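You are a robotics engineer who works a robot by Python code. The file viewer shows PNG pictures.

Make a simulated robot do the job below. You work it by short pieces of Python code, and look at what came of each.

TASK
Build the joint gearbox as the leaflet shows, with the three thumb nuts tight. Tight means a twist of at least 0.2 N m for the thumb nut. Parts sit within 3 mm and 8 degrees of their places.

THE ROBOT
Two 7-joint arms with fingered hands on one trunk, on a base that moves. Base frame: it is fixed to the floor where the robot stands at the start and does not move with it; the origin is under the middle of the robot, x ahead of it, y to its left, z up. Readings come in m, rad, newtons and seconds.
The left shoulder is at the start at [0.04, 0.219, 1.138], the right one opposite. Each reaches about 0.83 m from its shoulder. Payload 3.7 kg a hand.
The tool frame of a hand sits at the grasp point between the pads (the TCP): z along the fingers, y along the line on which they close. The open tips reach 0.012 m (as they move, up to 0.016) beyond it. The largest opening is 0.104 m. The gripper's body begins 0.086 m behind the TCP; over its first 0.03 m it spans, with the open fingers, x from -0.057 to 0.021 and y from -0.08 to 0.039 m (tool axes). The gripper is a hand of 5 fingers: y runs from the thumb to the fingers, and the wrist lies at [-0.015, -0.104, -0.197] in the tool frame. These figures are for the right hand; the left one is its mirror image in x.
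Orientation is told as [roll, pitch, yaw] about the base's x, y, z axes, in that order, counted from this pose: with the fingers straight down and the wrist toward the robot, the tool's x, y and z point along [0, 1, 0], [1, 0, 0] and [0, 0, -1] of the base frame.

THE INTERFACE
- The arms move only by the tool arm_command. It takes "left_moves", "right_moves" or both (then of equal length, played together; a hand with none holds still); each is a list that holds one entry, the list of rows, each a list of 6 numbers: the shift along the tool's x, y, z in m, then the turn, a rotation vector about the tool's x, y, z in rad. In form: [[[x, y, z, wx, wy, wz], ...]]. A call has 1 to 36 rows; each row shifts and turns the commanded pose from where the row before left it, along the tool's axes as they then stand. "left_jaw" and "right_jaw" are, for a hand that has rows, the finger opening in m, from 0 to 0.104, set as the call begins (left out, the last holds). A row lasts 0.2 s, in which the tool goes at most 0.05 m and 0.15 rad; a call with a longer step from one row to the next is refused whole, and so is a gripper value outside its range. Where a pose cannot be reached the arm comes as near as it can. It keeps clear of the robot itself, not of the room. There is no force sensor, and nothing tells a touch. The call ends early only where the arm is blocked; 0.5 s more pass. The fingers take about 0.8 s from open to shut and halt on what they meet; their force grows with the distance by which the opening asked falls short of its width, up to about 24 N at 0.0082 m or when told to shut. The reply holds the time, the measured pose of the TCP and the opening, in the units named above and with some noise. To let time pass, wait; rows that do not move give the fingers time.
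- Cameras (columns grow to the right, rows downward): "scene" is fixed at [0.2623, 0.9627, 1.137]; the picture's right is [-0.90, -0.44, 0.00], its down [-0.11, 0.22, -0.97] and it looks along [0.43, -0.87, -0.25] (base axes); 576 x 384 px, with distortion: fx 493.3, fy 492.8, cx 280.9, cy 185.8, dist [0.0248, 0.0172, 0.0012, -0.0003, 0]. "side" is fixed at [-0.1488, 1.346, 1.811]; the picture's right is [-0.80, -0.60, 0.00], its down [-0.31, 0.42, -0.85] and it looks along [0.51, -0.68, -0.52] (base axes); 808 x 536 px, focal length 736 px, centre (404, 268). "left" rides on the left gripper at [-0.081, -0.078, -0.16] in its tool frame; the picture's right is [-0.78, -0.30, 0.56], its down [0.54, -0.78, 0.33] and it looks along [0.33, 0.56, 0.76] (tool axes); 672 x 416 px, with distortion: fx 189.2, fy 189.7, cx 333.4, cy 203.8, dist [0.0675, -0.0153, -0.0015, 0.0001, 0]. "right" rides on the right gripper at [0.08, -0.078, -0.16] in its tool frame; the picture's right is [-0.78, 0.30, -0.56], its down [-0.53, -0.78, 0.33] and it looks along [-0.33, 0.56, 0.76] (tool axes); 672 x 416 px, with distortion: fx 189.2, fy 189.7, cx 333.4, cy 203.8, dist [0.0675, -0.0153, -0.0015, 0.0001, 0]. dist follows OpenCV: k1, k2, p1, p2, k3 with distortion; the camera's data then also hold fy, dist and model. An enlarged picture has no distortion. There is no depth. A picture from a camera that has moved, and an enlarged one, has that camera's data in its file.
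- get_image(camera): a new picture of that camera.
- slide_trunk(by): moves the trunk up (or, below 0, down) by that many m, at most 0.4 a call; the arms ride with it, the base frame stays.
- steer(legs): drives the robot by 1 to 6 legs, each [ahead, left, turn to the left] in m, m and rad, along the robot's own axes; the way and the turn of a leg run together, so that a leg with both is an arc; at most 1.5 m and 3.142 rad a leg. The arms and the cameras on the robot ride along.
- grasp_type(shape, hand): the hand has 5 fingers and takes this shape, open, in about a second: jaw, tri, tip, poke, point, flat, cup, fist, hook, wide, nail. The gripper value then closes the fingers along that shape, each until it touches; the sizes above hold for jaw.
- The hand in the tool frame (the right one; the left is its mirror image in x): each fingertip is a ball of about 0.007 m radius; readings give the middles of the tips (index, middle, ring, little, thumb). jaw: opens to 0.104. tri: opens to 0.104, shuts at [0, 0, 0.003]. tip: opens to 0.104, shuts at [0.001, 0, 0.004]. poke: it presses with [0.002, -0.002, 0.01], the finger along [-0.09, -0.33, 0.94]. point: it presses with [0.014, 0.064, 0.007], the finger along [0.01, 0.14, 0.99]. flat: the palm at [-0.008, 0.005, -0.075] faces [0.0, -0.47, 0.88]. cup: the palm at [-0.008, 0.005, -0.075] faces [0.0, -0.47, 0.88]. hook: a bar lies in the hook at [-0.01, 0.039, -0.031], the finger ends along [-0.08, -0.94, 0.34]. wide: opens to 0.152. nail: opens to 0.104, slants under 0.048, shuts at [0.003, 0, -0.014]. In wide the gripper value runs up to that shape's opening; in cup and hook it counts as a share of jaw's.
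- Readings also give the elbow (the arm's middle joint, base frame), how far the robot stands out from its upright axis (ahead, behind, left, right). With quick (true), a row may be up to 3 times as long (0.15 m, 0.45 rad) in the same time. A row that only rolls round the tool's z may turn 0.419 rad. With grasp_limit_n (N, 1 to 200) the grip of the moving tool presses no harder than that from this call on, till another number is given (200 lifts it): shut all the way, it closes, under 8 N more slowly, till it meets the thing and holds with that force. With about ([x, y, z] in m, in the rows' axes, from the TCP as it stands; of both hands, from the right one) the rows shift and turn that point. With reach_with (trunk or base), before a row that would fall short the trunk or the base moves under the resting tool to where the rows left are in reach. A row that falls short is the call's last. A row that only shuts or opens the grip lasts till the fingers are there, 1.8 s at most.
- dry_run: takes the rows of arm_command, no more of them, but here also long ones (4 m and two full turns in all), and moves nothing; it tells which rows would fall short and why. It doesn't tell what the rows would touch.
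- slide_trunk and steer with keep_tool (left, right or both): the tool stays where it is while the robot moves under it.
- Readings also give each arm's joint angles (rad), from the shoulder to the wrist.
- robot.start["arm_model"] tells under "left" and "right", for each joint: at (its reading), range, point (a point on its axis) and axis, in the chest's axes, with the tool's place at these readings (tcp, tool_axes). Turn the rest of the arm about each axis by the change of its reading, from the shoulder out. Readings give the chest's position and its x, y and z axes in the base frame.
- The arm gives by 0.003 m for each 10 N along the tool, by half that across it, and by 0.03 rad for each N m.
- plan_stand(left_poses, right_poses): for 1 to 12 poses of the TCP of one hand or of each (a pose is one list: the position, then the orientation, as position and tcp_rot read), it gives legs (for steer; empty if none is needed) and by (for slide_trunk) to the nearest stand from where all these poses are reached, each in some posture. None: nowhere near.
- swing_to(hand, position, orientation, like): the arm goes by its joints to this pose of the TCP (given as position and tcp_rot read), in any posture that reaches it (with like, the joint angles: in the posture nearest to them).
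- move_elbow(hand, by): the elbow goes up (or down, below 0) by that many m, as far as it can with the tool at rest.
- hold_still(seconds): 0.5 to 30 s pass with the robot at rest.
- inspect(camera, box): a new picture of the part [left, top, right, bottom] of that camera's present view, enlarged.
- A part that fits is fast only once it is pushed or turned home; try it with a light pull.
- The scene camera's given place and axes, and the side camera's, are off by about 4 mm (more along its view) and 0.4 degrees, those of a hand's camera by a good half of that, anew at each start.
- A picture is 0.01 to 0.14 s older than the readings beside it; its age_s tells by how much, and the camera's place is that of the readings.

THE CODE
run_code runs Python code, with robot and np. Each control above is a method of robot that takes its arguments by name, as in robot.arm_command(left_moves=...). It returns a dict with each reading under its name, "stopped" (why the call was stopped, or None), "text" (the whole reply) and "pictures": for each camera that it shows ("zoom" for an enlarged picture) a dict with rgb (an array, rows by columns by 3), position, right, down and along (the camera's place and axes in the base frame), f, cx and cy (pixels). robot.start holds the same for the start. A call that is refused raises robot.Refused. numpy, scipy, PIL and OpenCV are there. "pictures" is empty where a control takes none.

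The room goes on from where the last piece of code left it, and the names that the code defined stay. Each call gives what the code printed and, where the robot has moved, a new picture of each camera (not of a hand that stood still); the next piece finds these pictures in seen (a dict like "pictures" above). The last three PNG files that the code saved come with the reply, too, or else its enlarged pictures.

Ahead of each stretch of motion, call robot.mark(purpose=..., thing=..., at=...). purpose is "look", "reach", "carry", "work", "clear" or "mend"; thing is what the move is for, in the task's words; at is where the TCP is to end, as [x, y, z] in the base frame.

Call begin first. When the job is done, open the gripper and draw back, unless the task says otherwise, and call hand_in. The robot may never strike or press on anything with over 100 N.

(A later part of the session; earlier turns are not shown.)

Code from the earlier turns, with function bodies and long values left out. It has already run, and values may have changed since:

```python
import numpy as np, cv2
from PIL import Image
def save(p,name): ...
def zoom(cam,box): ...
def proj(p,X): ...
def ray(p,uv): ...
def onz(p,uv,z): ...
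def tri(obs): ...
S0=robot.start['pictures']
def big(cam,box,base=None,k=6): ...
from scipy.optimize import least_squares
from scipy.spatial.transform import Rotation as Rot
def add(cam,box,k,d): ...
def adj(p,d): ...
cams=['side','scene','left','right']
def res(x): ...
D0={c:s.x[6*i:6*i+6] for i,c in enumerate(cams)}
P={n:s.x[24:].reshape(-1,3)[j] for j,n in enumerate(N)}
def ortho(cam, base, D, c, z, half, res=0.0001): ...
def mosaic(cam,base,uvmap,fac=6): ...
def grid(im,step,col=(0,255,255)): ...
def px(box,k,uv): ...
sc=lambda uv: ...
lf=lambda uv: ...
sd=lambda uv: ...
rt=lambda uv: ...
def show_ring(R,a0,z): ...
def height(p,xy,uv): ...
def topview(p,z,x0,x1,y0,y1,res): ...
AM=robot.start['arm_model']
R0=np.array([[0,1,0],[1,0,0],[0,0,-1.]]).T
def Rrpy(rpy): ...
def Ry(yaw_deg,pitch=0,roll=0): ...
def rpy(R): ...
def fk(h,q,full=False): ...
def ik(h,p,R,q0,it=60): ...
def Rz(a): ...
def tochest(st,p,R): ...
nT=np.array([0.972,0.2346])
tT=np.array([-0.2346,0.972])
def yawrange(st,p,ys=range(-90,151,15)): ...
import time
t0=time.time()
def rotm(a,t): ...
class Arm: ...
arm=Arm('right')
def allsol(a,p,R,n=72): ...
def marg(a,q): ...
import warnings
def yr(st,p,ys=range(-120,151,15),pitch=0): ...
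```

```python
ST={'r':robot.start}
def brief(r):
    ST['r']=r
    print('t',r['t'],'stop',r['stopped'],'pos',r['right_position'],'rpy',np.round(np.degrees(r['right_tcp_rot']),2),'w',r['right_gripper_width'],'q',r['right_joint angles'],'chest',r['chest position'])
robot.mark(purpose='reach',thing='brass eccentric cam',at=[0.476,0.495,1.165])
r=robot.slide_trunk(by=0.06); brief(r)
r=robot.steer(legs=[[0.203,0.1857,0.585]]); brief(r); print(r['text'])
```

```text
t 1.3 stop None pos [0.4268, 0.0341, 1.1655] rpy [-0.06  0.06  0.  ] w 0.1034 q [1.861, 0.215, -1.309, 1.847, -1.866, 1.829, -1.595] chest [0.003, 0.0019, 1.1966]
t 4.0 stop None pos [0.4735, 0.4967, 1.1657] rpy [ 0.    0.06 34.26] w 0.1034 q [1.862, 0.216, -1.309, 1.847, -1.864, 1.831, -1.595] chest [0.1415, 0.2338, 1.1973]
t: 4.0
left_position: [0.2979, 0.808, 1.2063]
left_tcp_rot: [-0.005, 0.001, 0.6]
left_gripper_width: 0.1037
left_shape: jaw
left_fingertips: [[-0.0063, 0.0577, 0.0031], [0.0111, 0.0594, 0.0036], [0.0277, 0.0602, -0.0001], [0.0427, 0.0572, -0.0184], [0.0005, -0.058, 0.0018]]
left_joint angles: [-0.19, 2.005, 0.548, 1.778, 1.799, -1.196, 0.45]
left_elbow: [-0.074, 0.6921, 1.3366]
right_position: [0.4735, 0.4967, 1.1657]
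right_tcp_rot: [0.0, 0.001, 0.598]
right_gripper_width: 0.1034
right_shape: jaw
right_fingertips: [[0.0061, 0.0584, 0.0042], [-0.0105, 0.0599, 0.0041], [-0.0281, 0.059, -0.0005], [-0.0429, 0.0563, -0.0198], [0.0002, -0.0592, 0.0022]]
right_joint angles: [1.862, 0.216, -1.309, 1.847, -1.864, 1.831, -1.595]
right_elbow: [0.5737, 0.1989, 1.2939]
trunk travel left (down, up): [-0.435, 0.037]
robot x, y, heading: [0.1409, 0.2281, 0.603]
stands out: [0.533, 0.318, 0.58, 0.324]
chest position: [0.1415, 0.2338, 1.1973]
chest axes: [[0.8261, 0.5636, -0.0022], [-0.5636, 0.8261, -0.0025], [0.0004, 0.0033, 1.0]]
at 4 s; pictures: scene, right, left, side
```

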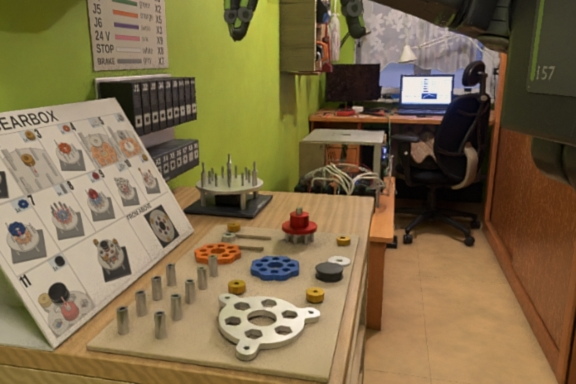

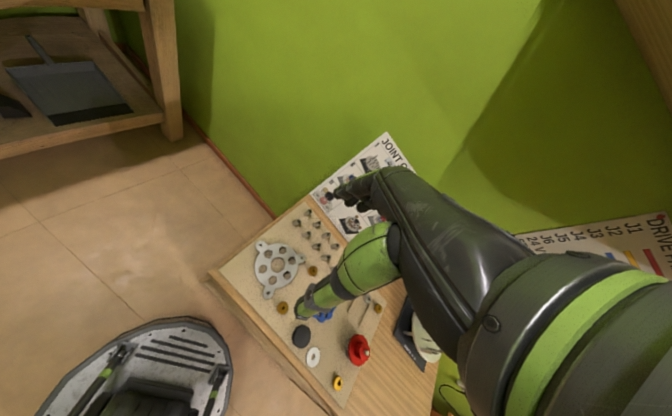

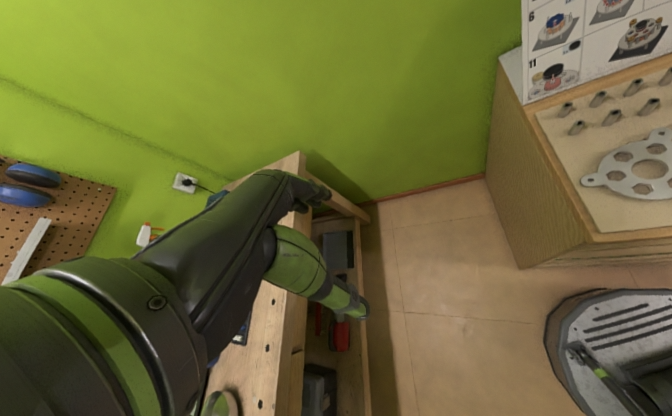

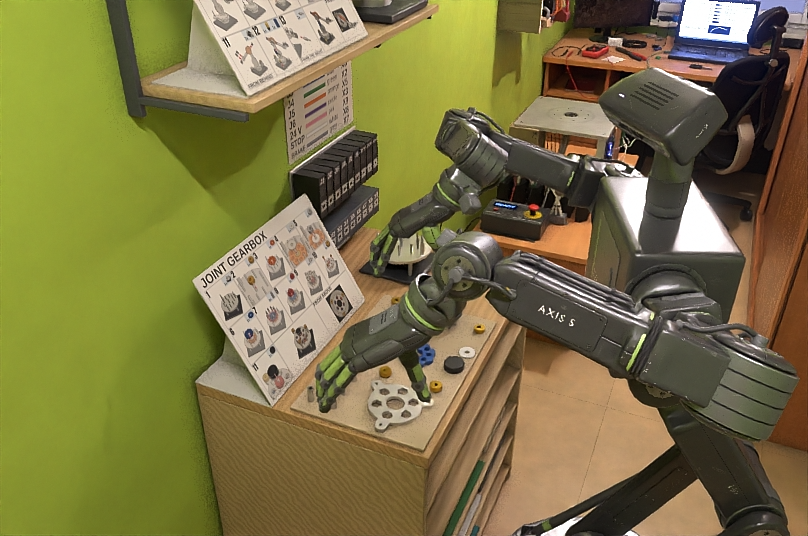

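```python
S1=dict(seen)
C1={c:adj(S1[c],np.zeros(6)) for c in cams}
print('foot',onz(C1['right'],np.array([182,139.]),0),onz(C1['left'],np.array([370,220.]),0))
for z in (0.7,0.8,0.9):
    print(z,[onz(C1['left'],np.array(uv,float),z) for uv in [(305,153),(308,260),(305,400)]])
print([onz(C1['left'],np.array(uv,float),0.2) for uv in [(360,225),(370,400)]],[onz(C1['right'],np.array(uv,float),0.2) for uv in [(163,115),(0,150)]])
armL=Arm('left'); print(armL.ax)
stp=(0.1415,0.2338,34.3,1.1973)
def toworld(st,p,R):
    A=Rz(np.radians(st[2])); return A@p+np.array([st[0],st[1],st[3]]),A@R
for q in ([-0.5,0.15,0,1.3,0,-0.15,0],[-0.2,0.15,0,0.8,0,0.05,0],[-0.6,0.15,0,1.7,0,-0.4,0]):
    p,R,pts,_=fk('left',q,True); pw,Rw=toworld(stp,p,R); print(p,pw,np.degrees(rpy(Rw)),toworld(stp,pts[3],R)[0])
```

```text
foot [0.6512 1.3571 0.    ] [0.6243 1.3521 0.    ]
0.7 [array([0.8317, 1.4925, 0.7   ]), array([0.2509, 1.2858, 0.7   ]), array([-0.1737,  1.1609,  0.7   ])]
0.8 [array([0.7489, 1.3734, 0.8   ]), array([0.2552, 1.1976, 0.8   ]), array([-0.1056,  1.0915,  0.8   ])]
0.9 [array([0.6661, 1.2542, 0.9   ]), array([0.2596, 1.1095, 0.9   ]), array([-0.0376,  1.0221,  0.9   ])]
[array([0.5341, 1.3259, 0.2   ]), array([-0.3312,  1.1261,  0.2   ])] [array([0.5847, 1.3723, 0.2   ]), array([0.0915, 1.2537, 0.2   ])]
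[[ 0.     -1.     -0.0019]
 [ 1.      0.      0.0015]
 [-0.0015 -0.0019  1.    ]
 [ 0.0001 -1.     -0.0019]
 [-0.0015 -0.0019  1.    ]
 [ 0.0002 -1.     -0.0019]
 [-0.0016 -0.0019  1.    ]]
[ 0.2081  0.2838 -0.6982] [0.1535 0.5855 0.4991] [ 7.649  -0.0521 30.1741] [-0.0855  0.3996  0.9135]
[ 0.2513  0.3093 -0.7574] [0.1748 0.631  0.4399] [ 8.5309 -0.2021 32.5783] [-0.0111  0.4504  0.8871]
[ 0.2448  0.262  -0.6117] [0.1961 0.5882 0.5856] [ 7.2073 -2.8636 29.0832] [-0.1084  0.3839  0.9281]
at 4 s; pictures: none, as the robot has not moved
```

```python
def meas(r=None,h='right'):
    r=r or ST['r']; return np.array(r[h+'_position']),Rrpy(r[h+'_tcp_rot'])
CMD={h:np.r_[ST['r'][h+'_position'],np.degrees(ST['r'][h+'_tcp_rot'])] for h in('left','right')}  # x y z roll pitch yaw(deg)
def pose(p,yaw,roll=0,pitch=0): return np.r_[p[0],p[1],p[2],roll,pitch,yaw].astype(float)
def PR(c): return c[:3],Rrpy(np.radians(c[3:6]))
def plan(start,wps,v=0.04,w=8.0,acc=0.45,blend=0.04,n=None):
    # wps: poses, or (pose, speed per row on the way to it); returns the poses of the rows
    pts=[np.array(start,float)]; vs=[]
    for x in wps:
        if isinstance(x,tuple): pts.append(np.array(x[0],float)); vs.append(x[1])
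        else: pts.append(np.array(x,float)); vs.append(v)
    ln=lambda d:max(np.linalg.norm(d[:3]),np.linalg.norm(d[3:])*v/w,1e-9)
    dense=[pts[0]];dv=[]
    def line(b,s):
        a=dense[-1]
        for t in np.linspace(0,1,41)[1:]: dense.append(a+(b-a)*t); dv.append(s)
    for i in range(1,len(pts)):
        if i==len(pts)-1: line(pts[i],vs[i-1]); break
        d0=pts[i]-pts[i-1]; d1=pts[i+1]-pts[i]; b=blend[i-1] if np.ndim(blend) else blend
        a=pts[i]-d0*min(0.5,b/ln(d0)); c=pts[i]+d1*min(0.5,b/ln(d1)); line(a,vs[i-1])
        for t in np.linspace(0,1,21)[1:]: dense.append((1-t)**2*a+2*t*(1-t)*pts[i]+t*t*c); dv.append(vs[i-1]*(1-t)+vs[i]*t)
    dense=np.array(dense); d=np.diff(dense,axis=0); dp=np.linalg.norm(d[:,:3],axis=1); dr=np.linalg.norm(d[:,3:],axis=1)
    s=np.maximum(np.maximum(dp,dr*v/w),1e-12); dt=np.maximum(np.maximum(dp/np.array(dv),dr/w),1e-12); lim=np.where(s>1e-10,s/dt,v)
    a=acc*v; sp=lim.copy(); prev=0
    for i in range(len(sp)): sp[i]=min(sp[i],np.sqrt(prev**2+2*a*s[i])); prev=sp[i]
    prev=0
    for i in range(len(sp))[::-1]: sp[i]=min(sp[i],np.sqrt(prev**2+2*a*s[i])); prev=sp[i]
    T=np.r_[0,np.cumsum(s/np.maximum(sp,1e-9))]; n=n or max(1,int(np.ceil(T[-1])))
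    tt=np.linspace(0,T[-1],n+1)[1:]
    return np.array([np.interp(tt,T,dense[:,k]) for k in range(6)]).T
def torows(start,poses):
    p,R=PR(start); rows=[]
    for c in poses:
        p2,R2=PR(c); rows.append([float(x) for x in np.r_[R.T@(p2-p),Rot.from_matrix(R.T@R2).as_rotvec()]]); p,R=p2,R2
    return rows
robot.mark(purpose='reach',thing='brass eccentric cam',at=[0.534,0.146,0.82])
r=robot.grasp_type(shape='tri',hand='right'); brief(r); print(r['right_fingertips'])
pl=plan(CMD['left'],[pose((0.17,0.80,1.0),34),pose((0.13,0.66,0.60),34)],v=0.045,blend=0.15); print(len(pl))
print(robot.dry_run(left_moves=[torows(CMD['left'],pl)])['text'])
pr=plan(CMD['right'],[pose((0.56,0.25,1.0),-30),pose((0.534,0.146,0.88),-60)],v=0.045,blend=0.1); print(len(pr))
print(robot.dry_run(right_moves=[torows(CMD['right'],pr)])['text'])
```

```text
t 4.9 stop None pos [0.4735, 0.4949, 1.1654] rpy [ 0.    0.06 34.26] w 0.1021 q [1.862, 0.215, -1.309, 1.845, -1.864, 1.831, -1.595] chest [0.1408, 0.2309, 1.1979]
[[0.0077, 0.0584, 0.003], [-0.0093, 0.059, 0.0034], [-0.0246, -0.0072, -0.0518], [-0.0355, -0.0088, -0.0553], [0.0002, -0.0592, 0.0022]]
17
every row is in reach
left fingertips at the last pose, as now bent (base frame): [[0.18, 0.687, 0.599], [0.172, 0.702, 0.598], [0.163, 0.716, 0.602], [0.152, 0.727, 0.621], [0.08, 0.627, 0.6]]
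14
every row is in reach
right fingertips at the last pose, as now bent (base frame): [[0.57, 0.097, 0.879], [0.555, 0.088, 0.878], [0.508, 0.137, 0.933], [0.498, 0.133, 0.937], [0.504, 0.194, 0.879]]
at 5 s; pictures: scene, side
```

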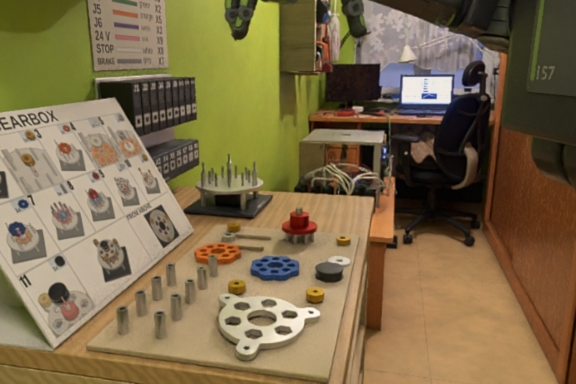

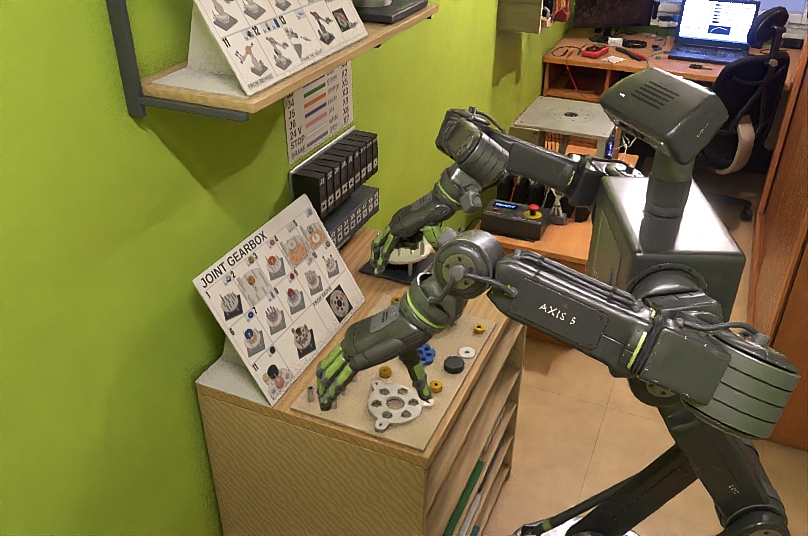

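```python
def go(wps,jaw=None,lim=None,hold=0,dry=False,left=None,quiet=False,**kw):
    ps=plan(CMD['right'],wps,**kw) if len(wps) else np.zeros((0,6))
    rows=torows(CMD['right'],ps)+[[0.0]*6]*hold
    if dry: print(len(rows),robot.dry_run(right_moves=[rows])['text']); return
    a=dict(right_moves=[rows])
    if jaw is not None: a['right_jaw']=float(jaw)
    if lim is not None: a['grasp_limit_n']=lim
    if left is not None: a['left_moves']=[torows(CMD['left'],left)]
    r=robot.arm_command(**a)
    if len(ps): CMD['right']=ps[-1].copy()
    if left is not None: CMD['left']=left[-1].copy()
    if not quiet or r['stopped']: brief(r); print('  rows',len(rows),'cmd',CMD['right'],'tips',np.array(r['right_fingertips'])[[0,1,4]].tolist())
    ST['r']=r
    return r
r=go([pose((0.55,0.24,1.0),-30),pose((0.534,0.146,0.865),-60)],jaw=0.045,v=0.045,blend=0.1,n=17,left=pl)
print(r['left_position'],r['left_elbow'],r['right_elbow'])
```

```text
t 9.5 stop None pos [0.5321, 0.1418, 0.867] rpy [  0.06  -0.17 -59.7 ] w 0.0453 q [1.712, 0.803, -2.335, 2.375, -1.925, 1.696, 0.134] chest [0.1403, 0.2288, 1.1972]
  rows 17 cmd [  0.534   0.146   0.865   0.      0.    -60.   ] tips [[0.0083, 0.0293, 0.0037], [-0.0084, 0.0288, 0.0035], [0.0001, -0.0309, 0.0028]]
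[0.1268, 0.6586, 0.6032] [-0.1309, 0.4103, 0.9324] [0.6103, 0.0196, 1.2181]
at 9 s; pictures: scene, right, left, side
```

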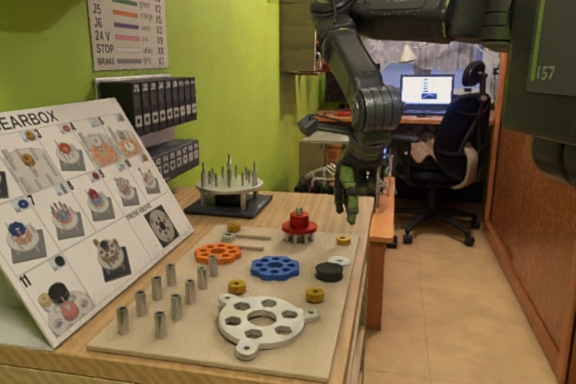

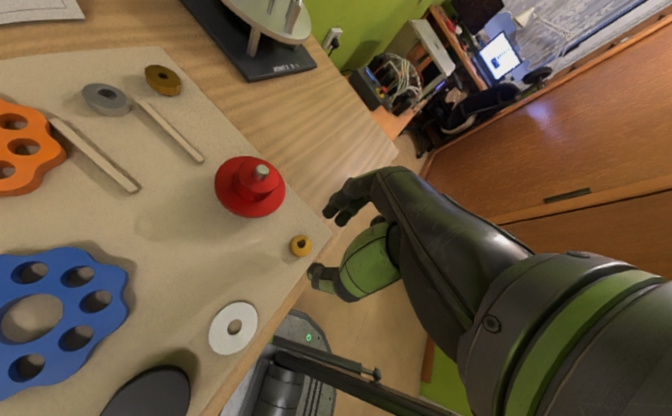

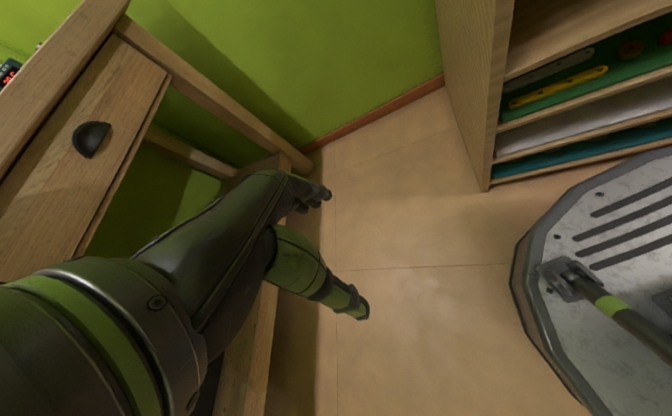

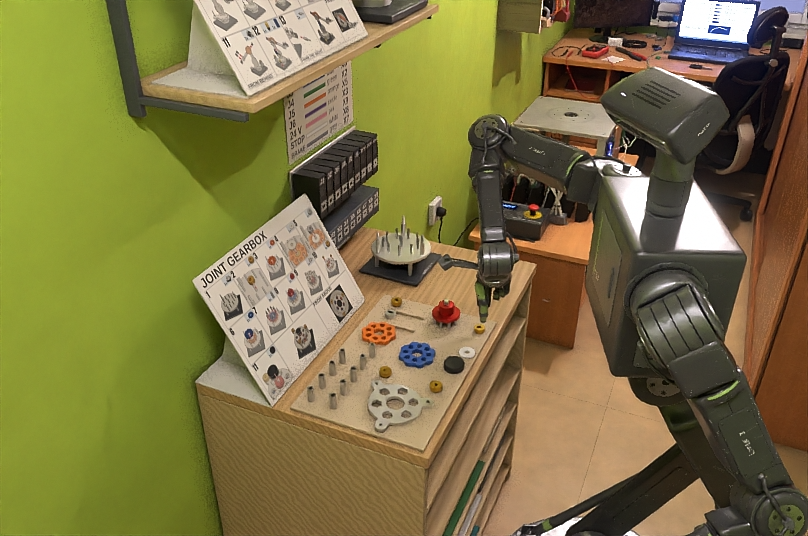

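```python
L=[]
for i in range(12):
    r=robot.get_image(camera='right'); p=r['pictures']['right']
    if i==0: print(r.keys(), r['text'])
    L.append(np.r_[p['position'],p['along'],p['right']])
L=np.array(L); print(L); print(L.std(0))
z=zoom('right',[250,200,362,269]); print({k:v for k,v in z.items() if k!='rgb'})
```

```text
dict_keys(['stopped', 'text', 'taken', 'pictures']) taken
[[ 0.5633  0.251   1.0258 -0.0043 -0.6505 -0.7594 -0.5226 -0.6461  0.5564]
 [ 0.5633  0.251   1.0258 -0.0043 -0.6505 -0.7594 -0.5226 -0.6461  0.5564]
 [ 0.5633  0.251   1.0258 -0.0043 -0.6505 -0.7594 -0.5226 -0.6461  0.5564]
 [ 0.5633  0.251   1.0258 -0.0043 -0.6505 -0.7594 -0.5226 -0.6461  0.5564]
 [ 0.5633  0.251   1.0258 -0.0043 -0.6505 -0.7594 -0.5226 -0.6461  0.5564]
 [ 0.5633  0.251   1.0258 -0.0043 -0.6505 -0.7594 -0.5226 -0.6461  0.5564]
 [ 0.5633  0.251   1.0258 -0.0043 -0.6505 -0.7594 -0.5226 -0.6461  0.5564]
 [ 0.5633  0.251   1.0258 -0.0043 -0.6505 -0.7594 -0.5226 -0.6461  0.5564]
 [ 0.5633  0.251   1.0258 -0.0043 -0.6505 -0.7594 -0.5226 -0.6461  0.5564]
 [ 0.5633  0.251   1.0258 -0.0043 -0.6505 -0.7594 -0.5226 -0.6461  0.5564]
 [ 0.5633  0.251   1.0258 -0.0043 -0.6505 -0.7594 -0.5226 -0.6461  0.5564]
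 [ 0.5633  0.251   1.0258 -0.0043 -0.6505 -0.7594 -0.5226 -0.6461  0.5564]]
[0. 0. 0. 0. 0. 0. 0. 0. 0.]
{'position': array([0.5633, 0.251 , 1.0258]), 'right': array([-0.5226, -0.6461,  0.5564]), 'down': array([-0.8526,  0.3992, -0.3372]), 'along': array([-0.0043, -0.6505, -0.7594]), 'f': 1145.8, 'cx': 498.8, 'cy': 24.1, 'age_s': 0.042}
at 9 s; pictures: 149_zoom.png
```

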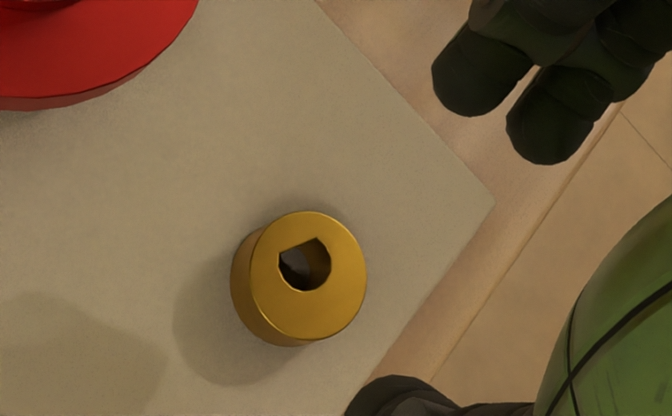

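```python
from scipy import ndimage as ndi
class Cam:
    "present view of a camera, with cached enlarged tiles; D corrects its pose"
    def __init__(s,name,D=None):
        s.name=name; s.base=robot.get_image(camera=name)['pictures'][name]; s.tiles={}; s.set(D0[name] if D is None and name in('side','scene') else (np.zeros(6) if D is None else D))
    def set(s,D): s.D=np.array(D); s.p=adj(s.base,s.D); s.o=s.p['position']
    def tile(s,i,j):
        if (i,j) not in s.tiles:
            H,W=s.base['rgb'].shape[:2]; tw,th=W/6,H/6
            u=min(max((i+0.5)*W/8-tw/2,0),W-tw); v=min(max((j+0.5)*H/8-th/2,0),H-th)
            s.tiles[i,j]=zoom(s.name,[u,v,u+tw,v+th])
        return s.tiles[i,j]
    def sample(s,X):
        H,W=s.base['rgb'].shape[:2]; uv=proj(s.p,X); d=(X-s.o)@Rot.from_rotvec(s.D[3:]).as_matrix()
        I=np.floor(uv[...,0]/(W/8)).astype(int); J=np.floor(uv[...,1]/(H/8)).astype(int); out=np.zeros(X.shape[:-1]+(3,),np.uint8)
        ok=(I>=0)&(I<8)&(J>=0)&(J<8)
        for key in np.unique((I*8+J)[ok]):
            z=s.tile(key//8,key%8); m=ok&(I*8+J==key)
            q=(proj(z,np.array(z['position'])+d)-0.5).astype(np.float32)
            out[m]=cv2.remap(z['rgb'],q[...,0],q[...,1],cv2.INTER_CUBIC,borderMode=cv2.BORDER_REPLICATE)[m]
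        return out
    def ortho(s,c,half,res=0.0001):
        n=int(round(2*half/res)); t=(np.arange(n)+0.5)*res-half
        return s.sample(np.stack(np.broadcast_arrays(c[0]-t[:,None],c[1]-t[None,:],c[2]),-1))
    def look(s,c,hw,hh=None,res=0.0001):
        hh=hh or hw; c=np.array(c,float); a=c-s.o; d=np.linalg.norm(a); a/=d; rr=np.cross(a,[0,0,1]); rr/=np.linalg.norm(rr); dn=np.cross(a,rr)
        W,H=int(2*hw/res),int(2*hh/res); u=(np.arange(W)+0.5-W/2)*res; v=(np.arange(H)+0.5-H/2)*res
        return dict(rgb=s.sample(c+u[None,:,None]*rr+v[:,None,None]*dn),position=s.o.copy(),right=rr,down=dn,along=a,f=d/res,cx=W/2-0.5,cy=H/2-0.5)
def findcircle(cam,c,radii,search=0.004,res=0.0001,arcs=None):
    half=max(radii)+search+0.002; im=cam.ortho(c,half,res); n=im.shape[0]
    f=cv2.GaussianBlur(np.sqrt(im.astype(np.float32)),(0,0),1.5); gy,gx=np.gradient(f,axis=(0,1))
    k=int(search/res); sc=np.zeros((2*k+1,2*k+1)); th=np.linspace(0,2*np.pi,120,endpoint=False); g=np.arange(-k,k+1)
    for ri,r_ in enumerate(radii):
        for t in th:
            if arcs is not None and arcs[ri] is not None and np.cos(t-np.radians(arcs[ri][0]))<np.cos(np.radians(arcs[ri][1])): continue
            dx,dy=-np.sin(t),-np.cos(t); x=n/2-0.5+r_/res*dx; y=n/2-0.5+r_/res*dy
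            a=cv2.getRectSubPix(gx,(2*k+1,2*k+1),(x,y))*dx+cv2.getRectSubPix(gy,(2*k+1,2*k+1),(x,y))*dy
            sc+=np.minimum(np.linalg.norm(a,axis=-1),0.6)**0.7
    j,i=np.unravel_index(sc.argmax(),sc.shape); w=np.maximum(sc-0.9*sc.max(),0)*((g[:,None]-g[j])**2+(g[None,:]-g[i])**2<50)
    dy=(w*g[:,None]).sum()/w.sum(); dx=(w*g[None,:]).sum()/w.sum()
    for r_ in radii:
        for t in th[::3]: cv2.circle(im,(int(round(n/2-0.5+dx-r_/res*np.sin(t))),int(round(n/2-0.5+dy-r_/res*np.cos(t)))),1,(0,255,255),-1)
    return np.array([c[0]-dy*res,c[1]-dx*res,c[2]]),im
def sheet(ims,name='a.png',h=300,per=5):
    ims=[cv2.resize(i,(int(i.shape[1]*h/i.shape[0]),h),interpolation=cv2.INTER_AREA) for i in ims]
    rows=[np.hstack(ims[i:i+per]) for i in range(0,len(ims),per)]; W=max(r.shape[1] for r in rows)
    Image.fromarray(np.vstack([np.pad(r,((0,0),(0,W-r.shape[1]),(0,0))) for r in rows])).save(name)
cr=Cam('right'); cs=Cam('side'); cc=Cam('scene')
F=dict(brass=([0.5342,0.1455,0.820],[0.0125]),gray=([0.7328,0.2235,0.820],[0.0125]),washer=([0.5111,0.2342,0.8138],[0.0175,0.0055]),blue=([0.5918,0.3099,0.820],[0.013]),nutA=(P['nutA'],[0.003]))
ims=[]
for cam in(cr,cs,cc):
    for n,(c,rs) in F.items():
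        x,im=findcircle(cam,np.array(c),rs); ims.append(im); print(cam.name,n,x,(x-c)*1000)
sheet(ims)
```

```text
right brass [0.5338 0.1491 0.82  ] [-0.4347  3.6475  0.    ]
right gray [0.7348 0.2236 0.82  ] [1.9659 0.1326 0.    ]
right washer [0.5151 0.238  0.8138] [3.9845 3.8382 0.    ]
right blue [0.5958 0.3116 0.82  ] [3.9693 1.6716 0.    ]
right nutA [0.7514 0.1729 0.824 ] [ 1.1819 -3.9406  0.    ]
side brass [0.534  0.1465 0.82  ] [-0.1638  1.046   0.    ]
side gray [0.7322 0.2241 0.82  ] [-0.6354  0.5677  0.    ]
side washer [0.5109 0.2345 0.8138] [-0.1597  0.2973  0.    ]
side blue [0.5917 0.31   0.82  ] [-0.1441  0.0945  0.    ]
side nutA [0.75   0.1768 0.824 ] [-0.2629 -0.0129  0.    ]
scene brass [0.5343 0.1461 0.82  ] [0.0814 0.5604 0.    ]
scene gray [0.7326 0.2239 0.82  ] [-0.2385  0.4141  0.    ]
scene washer [0.5113 0.2341 0.8138] [ 0.2329 -0.1175  0.    ]
scene blue [0.592 0.31  0.82 ] [0.1985 0.1276 0.    ]
scene nutA [0.7505 0.1764 0.824 ] [ 0.3022 -0.4401  0.    ]
at 9 s; pictures: a.png
```

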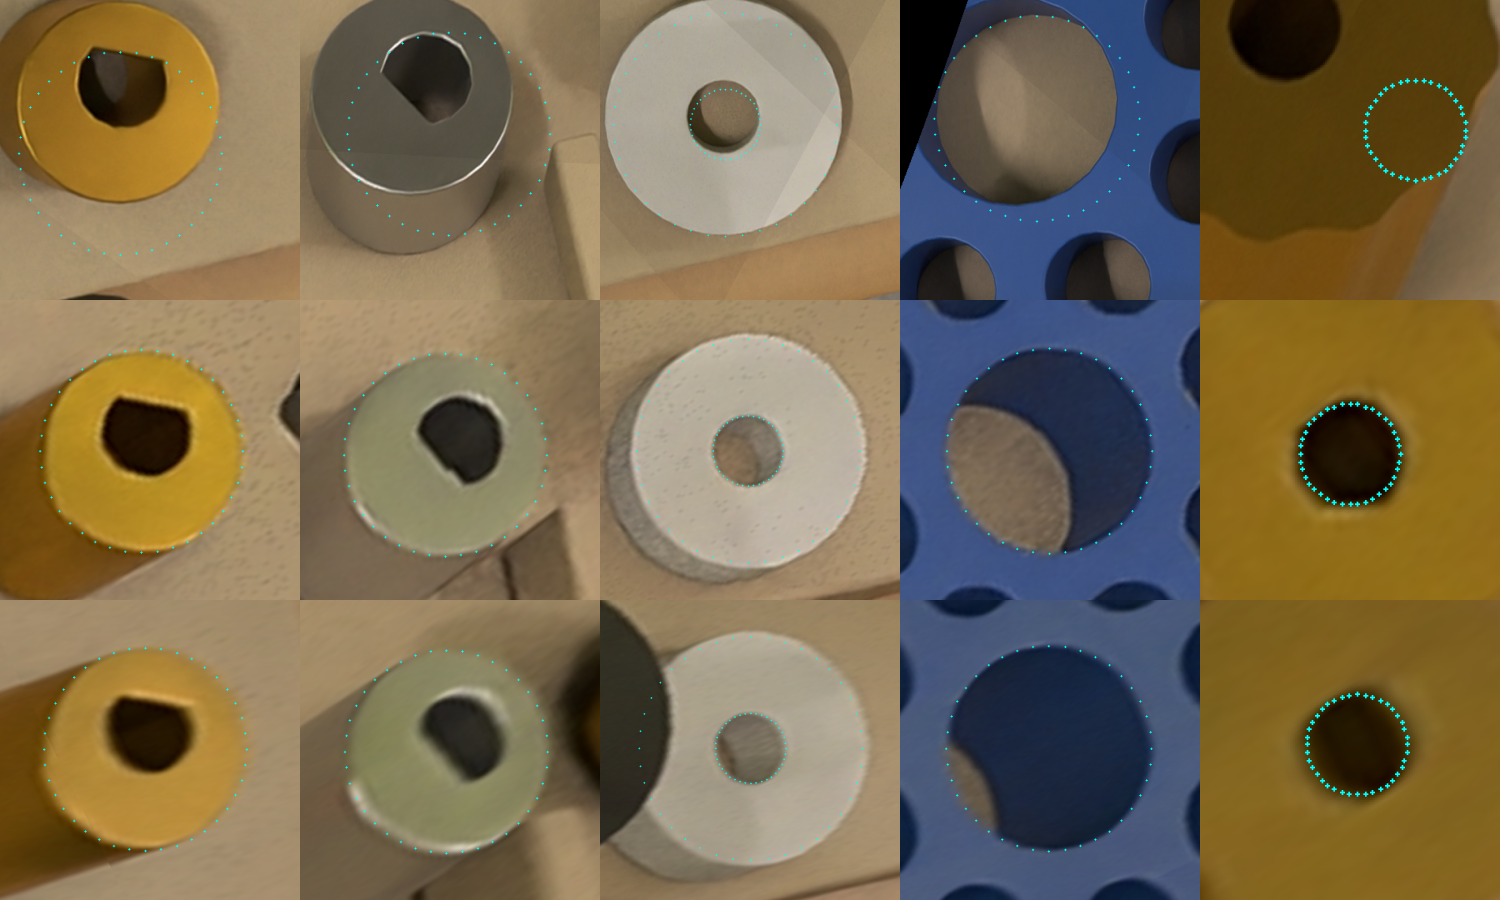

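```python
F=dict(brass=([0.5342,0.1462,0.820],[0.0124]),gray=([0.7325,0.2239,0.820],[0.0124]),washer=([0.5111,0.2342,0.8138],[0.0185,0.0057]),blue=([0.5918,0.3100,0.820],[0.013]),nutA=([0.7502,0.1767,0.824],[0.003]),orange=([0.7069,0.2997,0.820],[0.013]),
 nutB=(P['nutB'],[0.003]),nutC=(P['nutC'],[0.003]),hubtop=([0.6145,0.1651,0.8714],[0.0045]))
def pnp(cam,pts,obs,sig=0.0002,prior=(0.004,0.006),D00=None):
    D00=np.zeros(6) if D00 is None else D00
    uv=[proj(cam.p,x) for x in obs]
    def f(d):
        q=adj(cam.base,d); r=[np.cross(ray(q,u),np.array(X)-q['position'])/sig for u,X in zip(uv,pts)]
        return np.r_[np.concatenate(r),(d-D00)[:3]/prior[0],(d-D00)[3:]/prior[1]]
    s=least_squares(f,cam.D,x_scale=0.001,loss='soft_l1'); cam.set(s.x)
    return np.linalg.norm(s.fun[:-6].reshape(-1,3),axis=1)*sig*1000
def locate(cam,ns,search=0.01,show=None):
    for sr in (search,0.002):
        o=[findcircle(cam,np.array(F[n][0]),F[n][1],search=sr,res=0.0001 if sr<0.003 else 0.0002) for n in ns]
        e=pnp(cam,[F[n][0] for n in ns],[x[0] for x in o])
    print(dict(zip(ns,np.round(e,2))),'D',cam.D*1000)
    if show: sheet([x[1] for x in o],show,h=200,per=8)
locate(cr,['brass','gray','washer','blue','nutA','hubtop'],show='a.png')
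def camT(p): return np.array(p['position']),np.array([p['right'],p['down'],p['along']]).T
pm,Rm=meas(); pc,Rc=camT(cr.base)
HE_t=Rm.T@(pc-pm); U,_,Vt=np.linalg.svd(Rm.T@Rc); HE_R=U@Vt; print(HE_t,HE_R)
def tcp_of(cam):
    pc,Rc=camT(cam.p); R=Rc@HE_R.T; return np.r_[pc-R@HE_t,np.degrees(rpy(R))]
print(tcp_of(cr),CMD['right'])
def tips(T,r=None):
    r=r or ST['r']; p,R=PR(T); return np.array(r['right_fingertips'])@R.T+p
def ball(v,X,rad,col=(0,255,255)):
    q=proj(v,X); d=np.linalg.norm(X-v['position']); cv2.circle(v['rgb'],(int(q[0]*16),int(q[1]*16)),int(v['f']*rad/d*16),col,1,cv2.LINE_AA,4)
T=tcp_of(cr); vs=[]
for cam in (cr,cc,cs):
    v=cam.look(T[:3],0.045,res=0.00015)
    for X in tips(T)[[0,1,4]]: ball(v,X,0.007)
    vs.append(v['rgb'])
sheet(vs,'b.png',h=600)
```

```text
{'brass': np.float64(0.09), 'gray': np.float64(0.06), 'washer': np.float64(0.23), 'blue': np.float64(0.24), 'nutA': np.float64(0.01), 'hubtop': np.float64(0.17)} D [-6.3914 -4.042  -2.0361 -0.7686 -2.3297 -1.3637]
[ 0.0822 -0.0781 -0.159 ] [[-0.7766 -0.5351 -0.3327]
 [ 0.2959 -0.7758  0.5573]
 [-0.5563  0.3343  0.7608]]
[  0.5259   0.1377   0.865    0.1504  -0.2772 -59.7807] [  0.534   0.146   0.865   0.      0.    -60.   ]
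at 9 s; pictures: a.png, b.png
```

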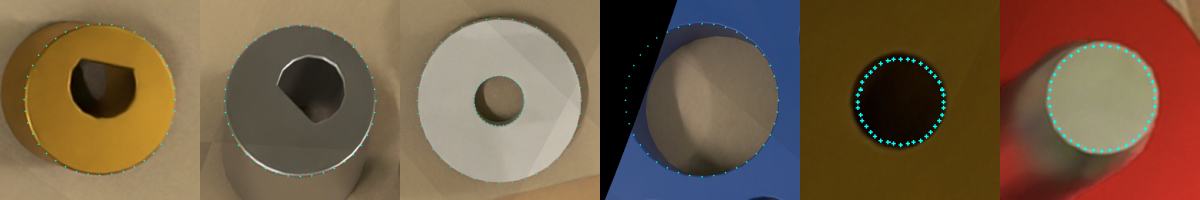

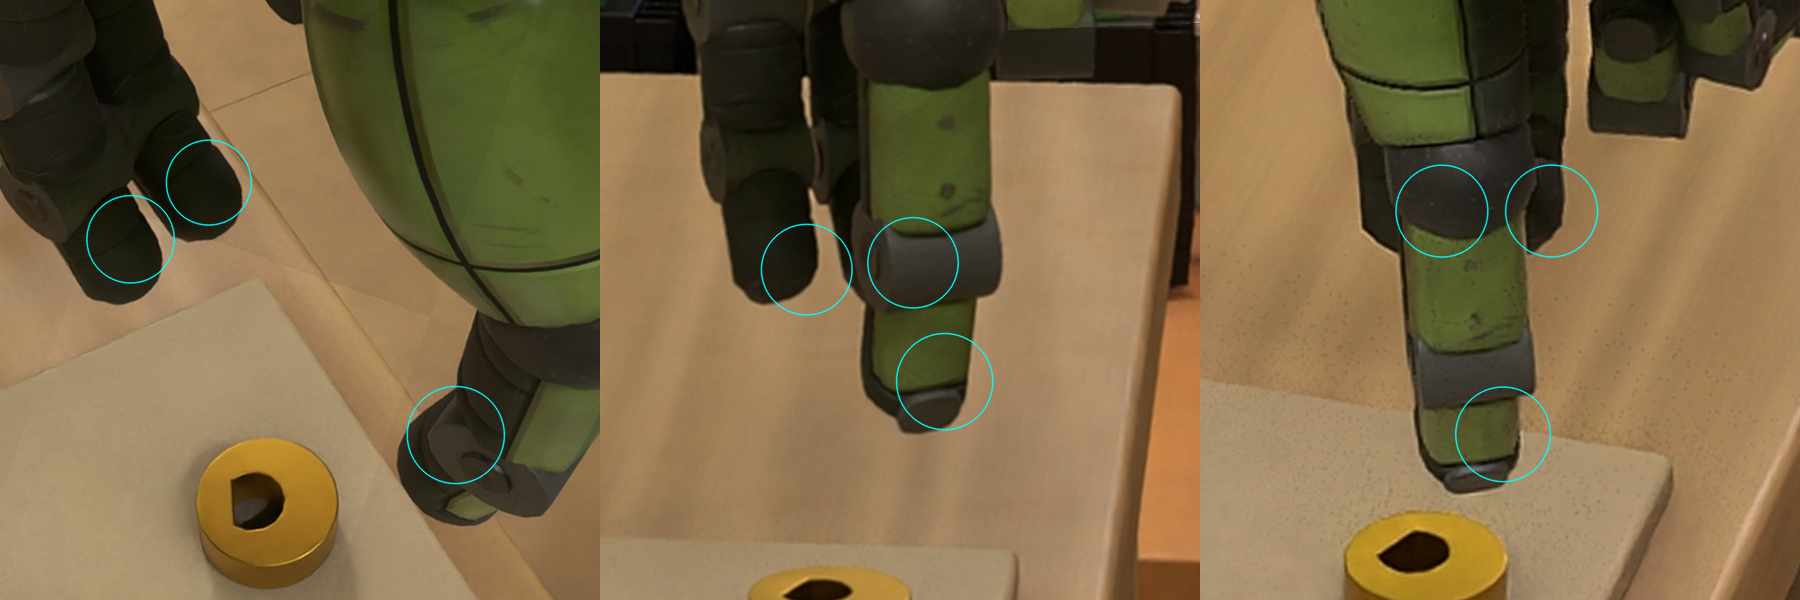

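```python
V=[cam.look(T[:3],0.045,res=0.00015) for cam in (cr,cc,cs)]
Xi,e1=tri([(V[0],np.array([119,260.])),(V[1],np.array([174,260.])),(V[2],np.array([205,207.]))])
Xm,e2=tri([(V[0],np.array([198,198.])),(V[2],np.array([320,205.]))])
Xt,e3=tri([(V[0],np.array([446,475.])),(V[1],np.array([316,384.])),(V[2],np.array([268,438.]))])
print(Xi,e1,Xm,e2,Xt,e3)
p,R=PR(T); ft=np.array(ST['r']['right_fingertips'])
for X,i in((Xi,0),(Xm,1),(Xt,4)): print(R.T@(X-p)-ft[i], X-tips(T)[i])
# nominal mount from the start readings
for h,Sx,rr in(('start',S0,robot.start),):
    pm,Rm=meas(rr); pc,Rc=camT(Sx['right']); print(Rm.T@(pc-pm),Rm.T@Rc)
```

```text
[0.5507 0.1228 0.8647] [0.0002 0.0003 0.0002] [0.5359 0.1137 0.8646] [0.0002 0.0002] [0.5135 0.1699 0.863 ] [0.0008 0.0005 0.0005]
[ 0.0056 -0.0039 -0.0032] [0.0029 0.0062 0.0032]
[ 0.0049 -0.003  -0.003 ] [0.0027 0.0051 0.003 ]
[ 0.0054 -0.0032 -0.001 ] [0.0031 0.0055 0.001 ]
[ 0.0794 -0.078  -0.1599] [[-0.7759 -0.5341 -0.3358]
 [ 0.296  -0.7782  0.5539]
 [-0.5572  0.3304  0.7618]]
at 9 s; pictures: none, as the robot has not moved
```

```python
pm,Rm=meas(robot.start); pc,Rc=camT(S0['right']); U,_,Vt=np.linalg.svd(HE_R+Rm.T@Rc); HE_R=U@Vt
# keep the fingertips where they were seen
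pc,Rc=camT(cr.p); R=Rc@HE_R.T; ptrue=T[:3]+np.array([0.0029,0.0056,0.0020]); HE_t=R.T@(pc-ptrue); print(HE_t)
T=tcp_of(cr); OFF=CMD['right']-T; print(T,OFF)
LOG=[(CMD['right'].copy(),T.copy(),ST['r'])]
def M(p,yaw,roll=0,pitch=0): return pose(p,yaw,roll,pitch)+np.r_[OFF[:3],0,0,0]
def handcam(T=None):
    "hand camera with its pose set from the expected tool pose"
    cam=Cam('right'); T=CMD['right']-np.r_[OFF[:3],0,0,0] if T is None else T; p,R=PR(T); pc,Rc=camT(cam.base)
    cam.set(np.r_[p+R@HE_t-pc,Rot.from_matrix(R@HE_R@Rc.T).as_rotvec()]); cam.D00=cam.D.copy(); return cam
def locate(cam,ns,search=0.005,show=None):
    for sr in (search,0.0015):
        o=[findcircle(cam,np.array(F[n][0]),F[n][1],search=sr,res=0.0001 if sr<0.003 else 0.0002) for n in ns]
        e=pnp(cam,[F[n][0] for n in ns],[x[0] for x in o],D00=cam.D00,prior=(0.002,0.006))
    T=tcp_of(cam); print({n:round(float(x),2) for n,x in zip(ns,e)},'\n T',T,'cmd-T',(CMD['right']-T)*[1e3,1e3,1e3,1,1,1])
    LOG.append((CMD['right'].copy(),T.copy(),ST['r']))
    if show: sheet([x[1] for x in o],show,h=150,per=8)
    return T
def views(T,c=None,hw=0.035,hh=None,res=0.00012,cr=None,name='b.png',draw=None,cams_=('scene','side'),showtips=True):
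    vs=[]; c=T[:3] if c is None else c
    global V
    V=[]
    for cam in ([cr] if cr else [])+[Cam(n) for n in cams_]:
        v=cam.look(c,hw,hh,res=res); v['raw']=v['rgb'].copy()
        if showtips:
            for X in tips(T)[[0,1,4]]: ball(v,X,0.007)
        if draw: draw(v)
        vs.append(v['rgb']); V.append(v)
    Image.fromarray(np.hstack(vs)).save(name)
b=F['brass'][0]
r=go([M((b[0],b[1],0.845),-60),(M((b[0],b[1],0.8215),-60),0.012)],v=0.025,blend=0.015)
cr=handcam(); T=locate(cr,['brass','gray','washer','nutA','hubtop'],show='a.png'); views(T,cr=cr)
```

```text
[ 0.0771 -0.0743 -0.157 ]
[  0.5288   0.1433   0.867    0.2211  -0.374  -59.7149] [ 0.0052  0.0027 -0.002  -0.2211  0.374  -0.2851]
t 11.0 stop None pos [0.5402, 0.1472, 0.8214] rpy [  0.06  -0.17 -59.7 ] w 0.0453 q [1.538, 0.792, -2.292, 2.257, -2.042, 1.682, 0.11] chest [0.14, 0.2285, 1.1971]
  rows 5 cmd [  0.5394   0.1489   0.8195   0.       0.     -60.    ] tips [[0.0083, 0.0293, 0.0037], [-0.0084, 0.0288, 0.0035], [0.0001, -0.0309, 0.0028]]
{'brass': 0.14, 'gray': 0.09, 'washer': 0.08, 'nutA': 0.11, 'hubtop': 0.2} 
 T [  0.536    0.1475   0.8215   0.2826  -0.4215 -59.6745] cmd-T [ 3.4324  1.4066 -1.9775 -0.2826  0.4215 -0.3255]
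at 11 s; pictures: scene, right, side, a.png, b.png
```

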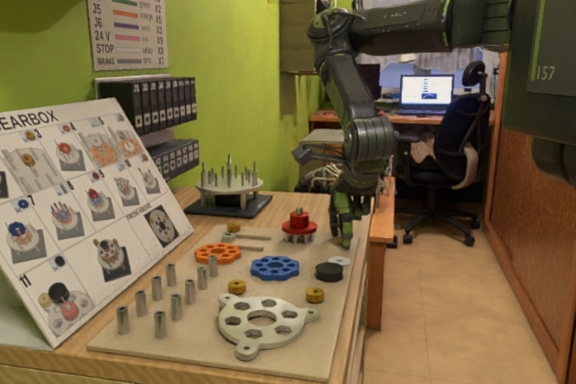

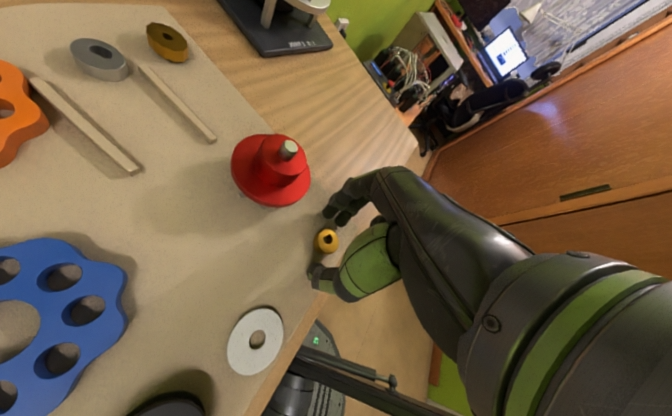

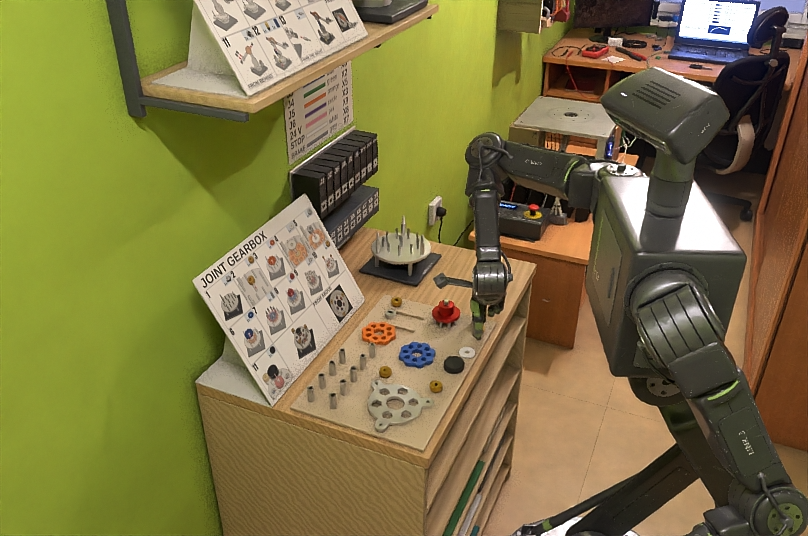

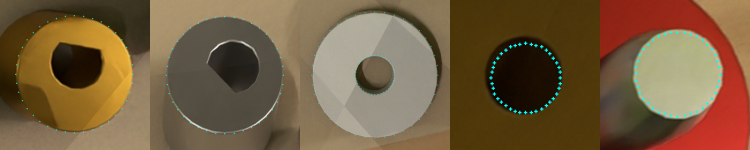

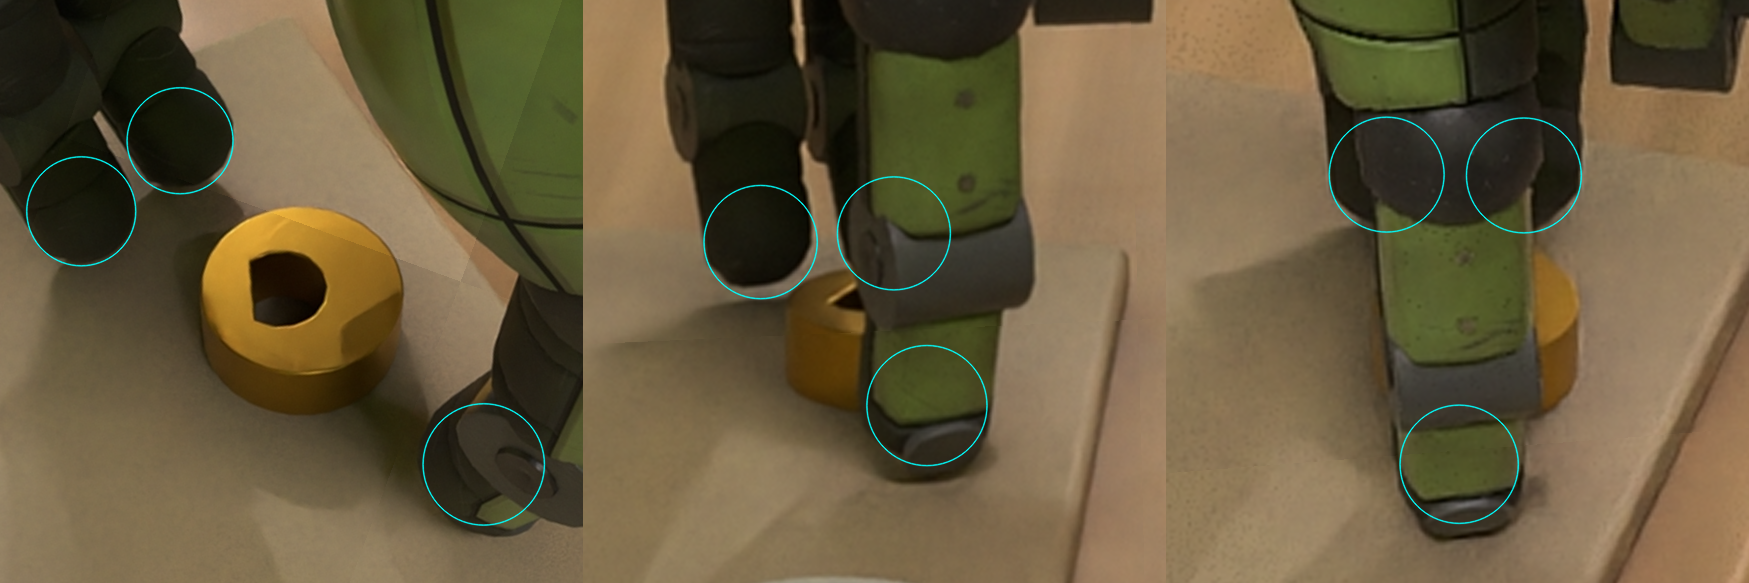

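```python
OFF=CMD['right']-T
r=go([M((b[0],b[1],0.8221),-60)])
cr=handcam(); T=locate(cr,['brass','gray','washer','nutA','hubtop'])
if np.linalg.norm(T[:2]-np.array(b[:2]))<0.0012:
    r=go([],hold=1,jaw=0.0,lim=10)
    cr=handcam(T); T=locate(cr,['gray','washer','nutA','hubtop']); views(T,cr=cr)
```

```text
t 11.6 stop None pos [0.5384, 0.1457, 0.822] rpy [  0.06  -0.17 -59.7 ] w 0.0453 q [1.536, 0.792, -2.293, 2.264, -2.044, 1.684, 0.117] chest [0.1403, 0.2287, 1.1971]
  rows 1 cmd [  0.5376   0.1476   0.8201   0.       0.     -60.    ] tips [[0.0083, 0.0293, 0.0037], [-0.0084, 0.0288, 0.0035], [0.0001, -0.0309, 0.0028]]
{'brass': 0.13, 'gray': 0.09, 'washer': 0.11, 'nutA': 0.04, 'hubtop': 0.25} 
 T [  0.534    0.1466   0.8218   0.219   -0.3563 -59.7257] cmd-T [ 3.6269  1.0134 -1.641  -0.219   0.3563 -0.2743]
t 13.5 stop None pos [0.5385, 0.1458, 0.8222] rpy [  0.06  -0.17 -59.7 ] w 0.0187 q [1.536, 0.792, -2.292, 2.264, -2.044, 1.686, 0.117] chest [0.1403, 0.2288, 1.1971]
  rows 1 cmd [  0.5376   0.1476   0.8201   0.       0.     -60.    ] tips [[0.0084, 0.0139, 0.0044], [-0.0097, 0.0138, 0.0042], [0.0001, -0.0191, 0.0025]]
{'gray': 0.1, 'washer': 0.08, 'nutA': 0.03, 'hubtop': 0.13} 
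 T [  0.5341   0.1466   0.8218   0.2831  -0.4234 -59.6931] cmd-T [ 3.499   0.9951 -1.6628 -0.2831  0.4234 -0.3069]
at 13 s; pictures: scene, right, side, b.png
```

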